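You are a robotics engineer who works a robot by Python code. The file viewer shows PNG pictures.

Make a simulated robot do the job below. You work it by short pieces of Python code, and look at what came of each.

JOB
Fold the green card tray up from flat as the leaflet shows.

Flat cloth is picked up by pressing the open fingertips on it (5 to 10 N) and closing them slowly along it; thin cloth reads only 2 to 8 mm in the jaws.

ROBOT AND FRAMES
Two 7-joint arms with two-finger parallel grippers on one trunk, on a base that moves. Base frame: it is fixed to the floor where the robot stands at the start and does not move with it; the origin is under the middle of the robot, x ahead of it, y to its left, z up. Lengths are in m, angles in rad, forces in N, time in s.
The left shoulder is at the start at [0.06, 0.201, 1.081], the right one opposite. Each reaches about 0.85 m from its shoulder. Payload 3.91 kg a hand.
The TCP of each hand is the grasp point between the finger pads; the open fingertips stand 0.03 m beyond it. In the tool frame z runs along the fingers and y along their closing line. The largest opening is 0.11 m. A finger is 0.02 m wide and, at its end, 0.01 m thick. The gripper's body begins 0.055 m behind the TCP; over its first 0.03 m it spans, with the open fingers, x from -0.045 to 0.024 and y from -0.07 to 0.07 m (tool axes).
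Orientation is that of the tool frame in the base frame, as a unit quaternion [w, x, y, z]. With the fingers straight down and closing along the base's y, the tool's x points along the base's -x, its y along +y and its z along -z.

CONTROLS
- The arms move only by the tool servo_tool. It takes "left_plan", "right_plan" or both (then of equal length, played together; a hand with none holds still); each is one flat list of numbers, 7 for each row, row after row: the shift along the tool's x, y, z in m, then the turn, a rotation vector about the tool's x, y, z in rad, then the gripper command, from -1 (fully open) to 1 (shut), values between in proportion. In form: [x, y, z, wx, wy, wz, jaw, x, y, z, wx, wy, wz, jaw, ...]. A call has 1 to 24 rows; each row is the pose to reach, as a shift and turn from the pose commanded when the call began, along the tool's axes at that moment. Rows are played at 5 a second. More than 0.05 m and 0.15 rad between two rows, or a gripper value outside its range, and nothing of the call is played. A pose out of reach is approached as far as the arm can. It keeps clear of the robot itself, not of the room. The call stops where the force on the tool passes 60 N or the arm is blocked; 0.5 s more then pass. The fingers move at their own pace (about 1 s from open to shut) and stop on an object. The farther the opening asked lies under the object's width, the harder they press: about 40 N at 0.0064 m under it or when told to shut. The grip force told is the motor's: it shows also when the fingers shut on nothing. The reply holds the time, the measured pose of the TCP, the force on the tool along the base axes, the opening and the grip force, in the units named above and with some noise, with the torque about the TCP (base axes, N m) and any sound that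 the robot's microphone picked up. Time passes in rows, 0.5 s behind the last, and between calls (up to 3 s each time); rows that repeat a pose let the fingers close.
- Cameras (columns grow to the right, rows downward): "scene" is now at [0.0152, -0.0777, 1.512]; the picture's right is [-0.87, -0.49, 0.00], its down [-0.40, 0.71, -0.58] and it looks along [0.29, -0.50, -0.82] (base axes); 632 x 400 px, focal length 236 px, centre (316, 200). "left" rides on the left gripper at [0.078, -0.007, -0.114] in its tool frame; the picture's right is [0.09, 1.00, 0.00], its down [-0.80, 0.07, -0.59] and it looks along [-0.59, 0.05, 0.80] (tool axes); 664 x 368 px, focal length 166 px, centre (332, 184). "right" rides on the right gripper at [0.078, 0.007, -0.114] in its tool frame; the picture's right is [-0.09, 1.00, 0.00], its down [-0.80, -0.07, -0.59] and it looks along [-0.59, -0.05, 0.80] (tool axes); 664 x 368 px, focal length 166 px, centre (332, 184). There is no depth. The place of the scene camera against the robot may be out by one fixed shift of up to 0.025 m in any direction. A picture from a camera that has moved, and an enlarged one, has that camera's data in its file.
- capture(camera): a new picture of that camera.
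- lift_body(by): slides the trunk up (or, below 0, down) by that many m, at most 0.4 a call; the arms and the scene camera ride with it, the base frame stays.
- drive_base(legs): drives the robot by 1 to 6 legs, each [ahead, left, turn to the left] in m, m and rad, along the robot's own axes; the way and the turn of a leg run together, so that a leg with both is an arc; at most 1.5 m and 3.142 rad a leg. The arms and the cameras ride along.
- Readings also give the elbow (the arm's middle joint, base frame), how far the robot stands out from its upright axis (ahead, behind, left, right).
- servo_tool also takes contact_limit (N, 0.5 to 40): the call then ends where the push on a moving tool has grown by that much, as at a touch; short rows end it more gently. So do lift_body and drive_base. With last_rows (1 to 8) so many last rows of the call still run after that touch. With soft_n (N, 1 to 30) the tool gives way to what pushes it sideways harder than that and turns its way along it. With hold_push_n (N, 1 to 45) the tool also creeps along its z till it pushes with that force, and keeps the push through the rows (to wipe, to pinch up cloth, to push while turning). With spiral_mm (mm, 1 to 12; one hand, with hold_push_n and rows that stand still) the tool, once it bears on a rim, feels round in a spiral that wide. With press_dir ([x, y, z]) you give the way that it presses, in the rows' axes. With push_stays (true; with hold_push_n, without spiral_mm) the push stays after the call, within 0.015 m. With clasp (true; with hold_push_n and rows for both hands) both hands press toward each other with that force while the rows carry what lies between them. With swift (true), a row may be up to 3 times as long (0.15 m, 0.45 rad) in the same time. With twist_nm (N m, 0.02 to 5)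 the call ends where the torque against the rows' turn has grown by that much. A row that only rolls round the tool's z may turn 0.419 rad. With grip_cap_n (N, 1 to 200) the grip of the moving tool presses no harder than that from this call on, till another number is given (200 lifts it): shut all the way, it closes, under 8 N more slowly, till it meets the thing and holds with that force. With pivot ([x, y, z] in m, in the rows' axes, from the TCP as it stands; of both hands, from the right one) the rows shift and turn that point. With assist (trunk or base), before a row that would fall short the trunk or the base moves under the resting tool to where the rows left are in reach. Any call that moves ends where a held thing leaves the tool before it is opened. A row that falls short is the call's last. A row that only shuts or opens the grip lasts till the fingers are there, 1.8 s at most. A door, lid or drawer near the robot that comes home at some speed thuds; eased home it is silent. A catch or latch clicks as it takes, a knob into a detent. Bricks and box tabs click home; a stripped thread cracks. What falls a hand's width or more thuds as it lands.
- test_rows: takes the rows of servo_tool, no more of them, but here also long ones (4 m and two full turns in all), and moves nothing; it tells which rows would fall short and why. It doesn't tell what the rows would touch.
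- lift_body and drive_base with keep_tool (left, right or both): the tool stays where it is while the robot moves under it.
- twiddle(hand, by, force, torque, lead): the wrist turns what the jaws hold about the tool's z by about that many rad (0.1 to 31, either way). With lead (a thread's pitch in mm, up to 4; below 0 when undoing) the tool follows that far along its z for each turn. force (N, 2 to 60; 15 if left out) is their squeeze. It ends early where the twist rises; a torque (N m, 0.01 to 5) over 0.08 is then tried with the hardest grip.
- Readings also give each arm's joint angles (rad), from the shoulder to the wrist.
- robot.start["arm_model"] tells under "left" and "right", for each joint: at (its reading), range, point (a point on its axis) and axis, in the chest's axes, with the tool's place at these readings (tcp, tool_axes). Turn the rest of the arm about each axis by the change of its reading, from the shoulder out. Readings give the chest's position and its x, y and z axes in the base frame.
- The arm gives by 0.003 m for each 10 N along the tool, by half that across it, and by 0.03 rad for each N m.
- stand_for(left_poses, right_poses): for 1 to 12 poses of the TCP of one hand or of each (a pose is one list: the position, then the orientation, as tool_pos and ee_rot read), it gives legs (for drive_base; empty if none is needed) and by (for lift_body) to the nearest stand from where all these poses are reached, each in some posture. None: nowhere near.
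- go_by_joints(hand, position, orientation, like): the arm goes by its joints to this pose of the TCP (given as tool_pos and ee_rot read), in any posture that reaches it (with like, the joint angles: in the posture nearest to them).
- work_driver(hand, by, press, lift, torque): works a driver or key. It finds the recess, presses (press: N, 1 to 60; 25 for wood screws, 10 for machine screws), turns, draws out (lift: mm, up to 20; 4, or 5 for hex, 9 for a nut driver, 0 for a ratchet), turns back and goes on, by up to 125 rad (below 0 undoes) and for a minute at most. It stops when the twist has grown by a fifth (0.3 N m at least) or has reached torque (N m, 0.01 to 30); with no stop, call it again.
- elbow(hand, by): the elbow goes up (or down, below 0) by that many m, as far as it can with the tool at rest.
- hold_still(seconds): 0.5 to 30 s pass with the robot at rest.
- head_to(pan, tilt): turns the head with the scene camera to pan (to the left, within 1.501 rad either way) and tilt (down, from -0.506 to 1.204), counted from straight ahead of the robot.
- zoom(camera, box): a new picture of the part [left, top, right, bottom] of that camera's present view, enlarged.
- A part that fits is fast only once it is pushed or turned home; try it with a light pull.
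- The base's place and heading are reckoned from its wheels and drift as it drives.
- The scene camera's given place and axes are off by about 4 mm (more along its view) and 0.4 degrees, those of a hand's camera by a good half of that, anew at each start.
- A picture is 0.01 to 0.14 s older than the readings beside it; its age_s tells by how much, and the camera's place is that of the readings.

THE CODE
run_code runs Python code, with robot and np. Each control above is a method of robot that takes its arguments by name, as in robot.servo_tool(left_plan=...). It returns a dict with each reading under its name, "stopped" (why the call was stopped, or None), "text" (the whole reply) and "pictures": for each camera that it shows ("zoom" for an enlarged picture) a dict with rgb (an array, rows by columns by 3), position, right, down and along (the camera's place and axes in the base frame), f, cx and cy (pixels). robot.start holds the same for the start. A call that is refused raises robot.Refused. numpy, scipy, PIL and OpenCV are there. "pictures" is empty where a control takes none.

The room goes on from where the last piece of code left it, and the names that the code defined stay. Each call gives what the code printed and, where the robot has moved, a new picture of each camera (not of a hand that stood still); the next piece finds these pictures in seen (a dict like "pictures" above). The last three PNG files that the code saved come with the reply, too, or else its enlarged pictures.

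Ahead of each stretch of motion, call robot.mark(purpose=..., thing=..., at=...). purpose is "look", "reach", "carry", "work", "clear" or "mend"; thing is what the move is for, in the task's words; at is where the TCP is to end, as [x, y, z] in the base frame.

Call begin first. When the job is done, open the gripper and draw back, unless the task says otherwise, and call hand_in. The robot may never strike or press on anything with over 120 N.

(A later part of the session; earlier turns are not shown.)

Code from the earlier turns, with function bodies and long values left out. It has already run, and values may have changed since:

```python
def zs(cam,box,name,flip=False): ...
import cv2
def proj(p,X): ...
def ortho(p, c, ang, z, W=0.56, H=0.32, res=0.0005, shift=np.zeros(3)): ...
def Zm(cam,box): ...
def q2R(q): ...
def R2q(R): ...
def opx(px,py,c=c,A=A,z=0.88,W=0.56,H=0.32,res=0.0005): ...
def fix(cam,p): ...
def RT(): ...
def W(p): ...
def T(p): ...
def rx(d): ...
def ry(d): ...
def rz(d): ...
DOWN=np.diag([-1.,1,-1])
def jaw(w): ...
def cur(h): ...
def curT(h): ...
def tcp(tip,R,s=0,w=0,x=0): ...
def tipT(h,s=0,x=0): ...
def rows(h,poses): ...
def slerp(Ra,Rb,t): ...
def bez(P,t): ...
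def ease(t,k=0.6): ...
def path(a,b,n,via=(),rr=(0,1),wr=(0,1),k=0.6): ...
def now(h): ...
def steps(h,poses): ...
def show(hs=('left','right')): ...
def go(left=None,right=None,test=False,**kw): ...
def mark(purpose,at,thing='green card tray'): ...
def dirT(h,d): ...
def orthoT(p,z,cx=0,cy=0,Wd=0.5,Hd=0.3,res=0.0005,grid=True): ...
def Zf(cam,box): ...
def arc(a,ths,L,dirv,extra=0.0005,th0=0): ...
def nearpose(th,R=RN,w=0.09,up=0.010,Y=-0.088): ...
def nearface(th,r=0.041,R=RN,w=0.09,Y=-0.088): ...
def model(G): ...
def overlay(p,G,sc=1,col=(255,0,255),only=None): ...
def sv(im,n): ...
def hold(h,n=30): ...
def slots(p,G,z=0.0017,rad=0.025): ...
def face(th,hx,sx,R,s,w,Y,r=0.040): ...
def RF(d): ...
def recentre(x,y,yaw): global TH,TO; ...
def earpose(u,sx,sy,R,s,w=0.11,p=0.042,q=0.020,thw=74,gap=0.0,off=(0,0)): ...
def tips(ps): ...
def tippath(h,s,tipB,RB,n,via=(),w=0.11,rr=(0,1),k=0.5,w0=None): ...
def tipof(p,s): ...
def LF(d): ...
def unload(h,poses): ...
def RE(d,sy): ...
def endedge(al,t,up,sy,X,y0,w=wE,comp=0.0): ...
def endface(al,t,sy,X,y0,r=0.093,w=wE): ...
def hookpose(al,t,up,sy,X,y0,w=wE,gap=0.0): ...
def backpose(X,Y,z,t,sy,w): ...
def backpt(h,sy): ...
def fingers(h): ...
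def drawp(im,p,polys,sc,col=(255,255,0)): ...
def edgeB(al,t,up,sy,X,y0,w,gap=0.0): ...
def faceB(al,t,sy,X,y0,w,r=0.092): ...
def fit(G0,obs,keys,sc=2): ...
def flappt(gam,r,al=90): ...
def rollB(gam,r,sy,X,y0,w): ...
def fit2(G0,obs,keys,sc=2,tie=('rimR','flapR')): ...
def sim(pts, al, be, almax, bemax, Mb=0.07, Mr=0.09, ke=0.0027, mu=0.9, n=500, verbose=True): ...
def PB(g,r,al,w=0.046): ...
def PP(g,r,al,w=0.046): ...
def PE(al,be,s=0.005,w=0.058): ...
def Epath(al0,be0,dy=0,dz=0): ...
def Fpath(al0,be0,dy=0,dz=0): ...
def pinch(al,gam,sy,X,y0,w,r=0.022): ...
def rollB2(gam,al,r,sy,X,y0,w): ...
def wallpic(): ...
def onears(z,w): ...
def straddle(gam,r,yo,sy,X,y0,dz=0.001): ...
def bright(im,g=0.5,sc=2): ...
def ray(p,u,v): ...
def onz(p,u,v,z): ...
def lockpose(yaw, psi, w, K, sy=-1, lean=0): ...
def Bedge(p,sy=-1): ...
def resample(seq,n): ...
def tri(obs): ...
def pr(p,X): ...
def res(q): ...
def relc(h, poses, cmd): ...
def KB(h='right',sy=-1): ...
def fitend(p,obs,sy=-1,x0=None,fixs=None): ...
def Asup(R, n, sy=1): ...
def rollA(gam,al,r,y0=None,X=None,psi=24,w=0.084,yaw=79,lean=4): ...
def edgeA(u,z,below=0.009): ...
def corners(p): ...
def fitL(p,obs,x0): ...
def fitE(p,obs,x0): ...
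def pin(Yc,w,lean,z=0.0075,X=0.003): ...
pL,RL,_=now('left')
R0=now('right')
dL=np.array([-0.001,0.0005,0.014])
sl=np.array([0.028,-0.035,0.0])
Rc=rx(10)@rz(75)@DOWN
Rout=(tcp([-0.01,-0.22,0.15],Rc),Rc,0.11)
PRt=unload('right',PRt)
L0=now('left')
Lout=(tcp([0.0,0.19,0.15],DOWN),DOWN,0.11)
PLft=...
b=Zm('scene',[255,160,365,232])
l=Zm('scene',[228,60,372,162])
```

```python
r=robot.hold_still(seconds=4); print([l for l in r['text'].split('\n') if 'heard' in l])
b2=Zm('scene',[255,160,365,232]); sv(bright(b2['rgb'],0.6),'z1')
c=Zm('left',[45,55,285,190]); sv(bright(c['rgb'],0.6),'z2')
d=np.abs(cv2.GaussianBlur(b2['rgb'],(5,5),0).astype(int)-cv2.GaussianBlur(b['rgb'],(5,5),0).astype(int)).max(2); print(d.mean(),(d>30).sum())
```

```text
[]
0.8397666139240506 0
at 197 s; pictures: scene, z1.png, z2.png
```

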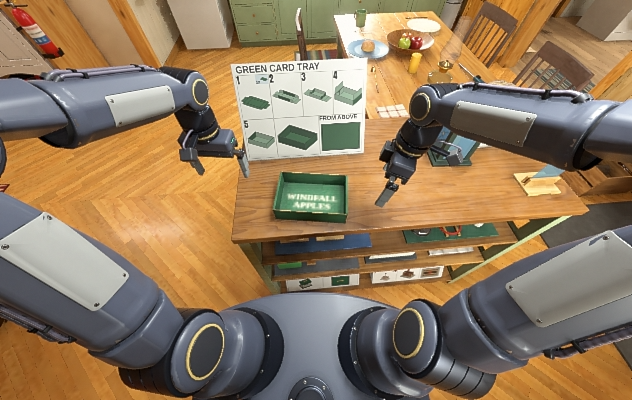

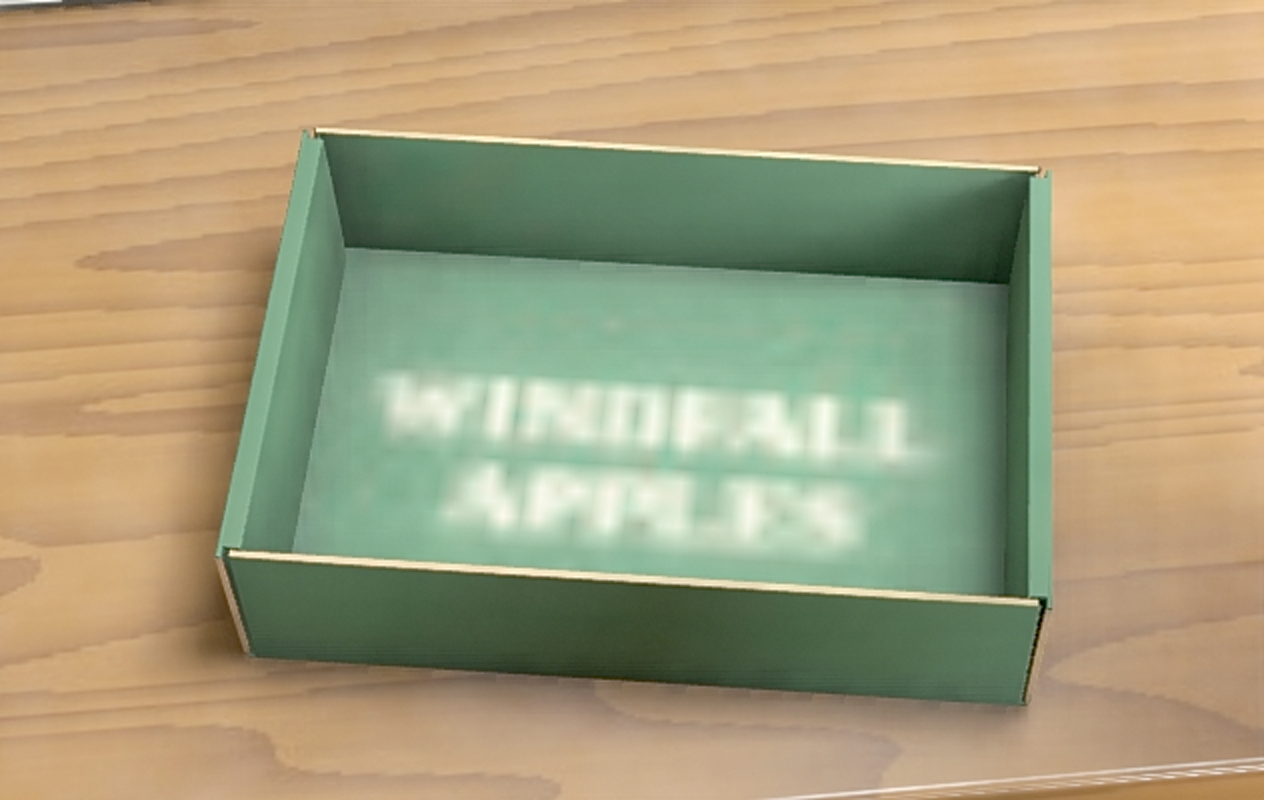

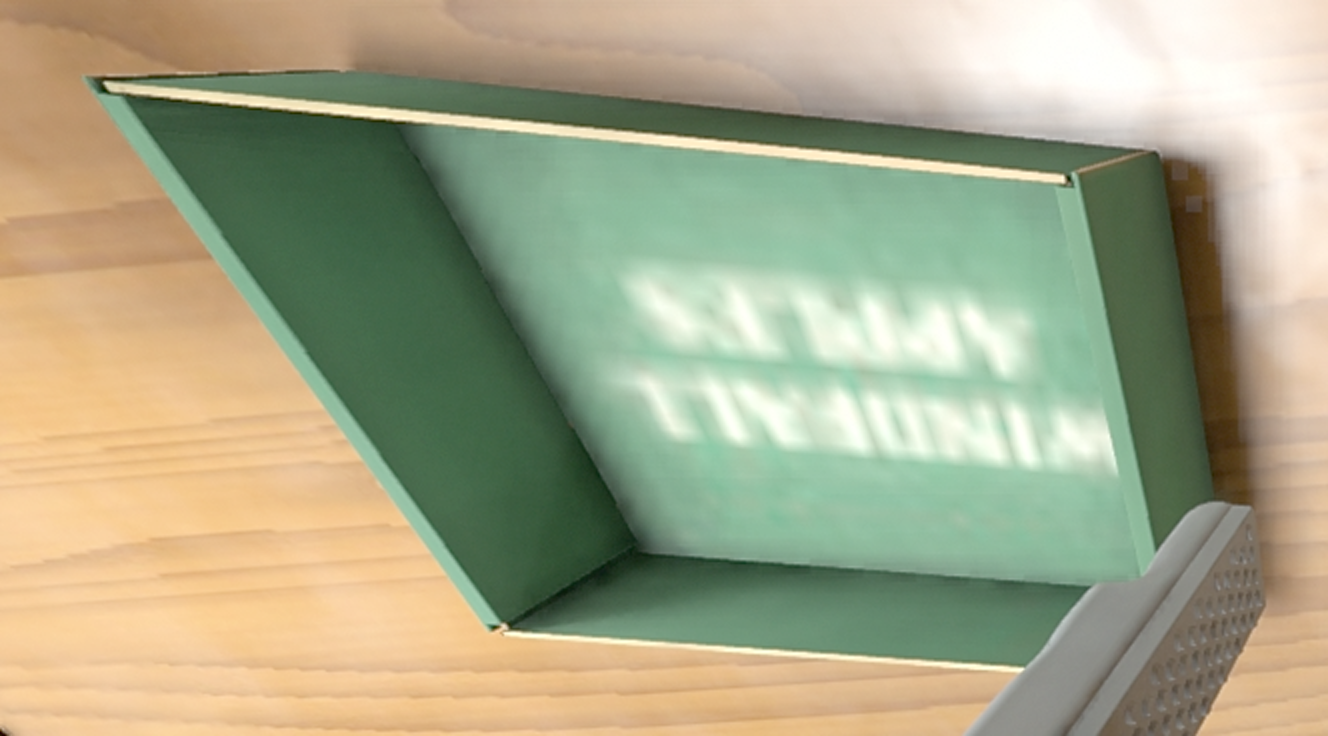

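Request:
hand_in()

```text
Handed in.
```

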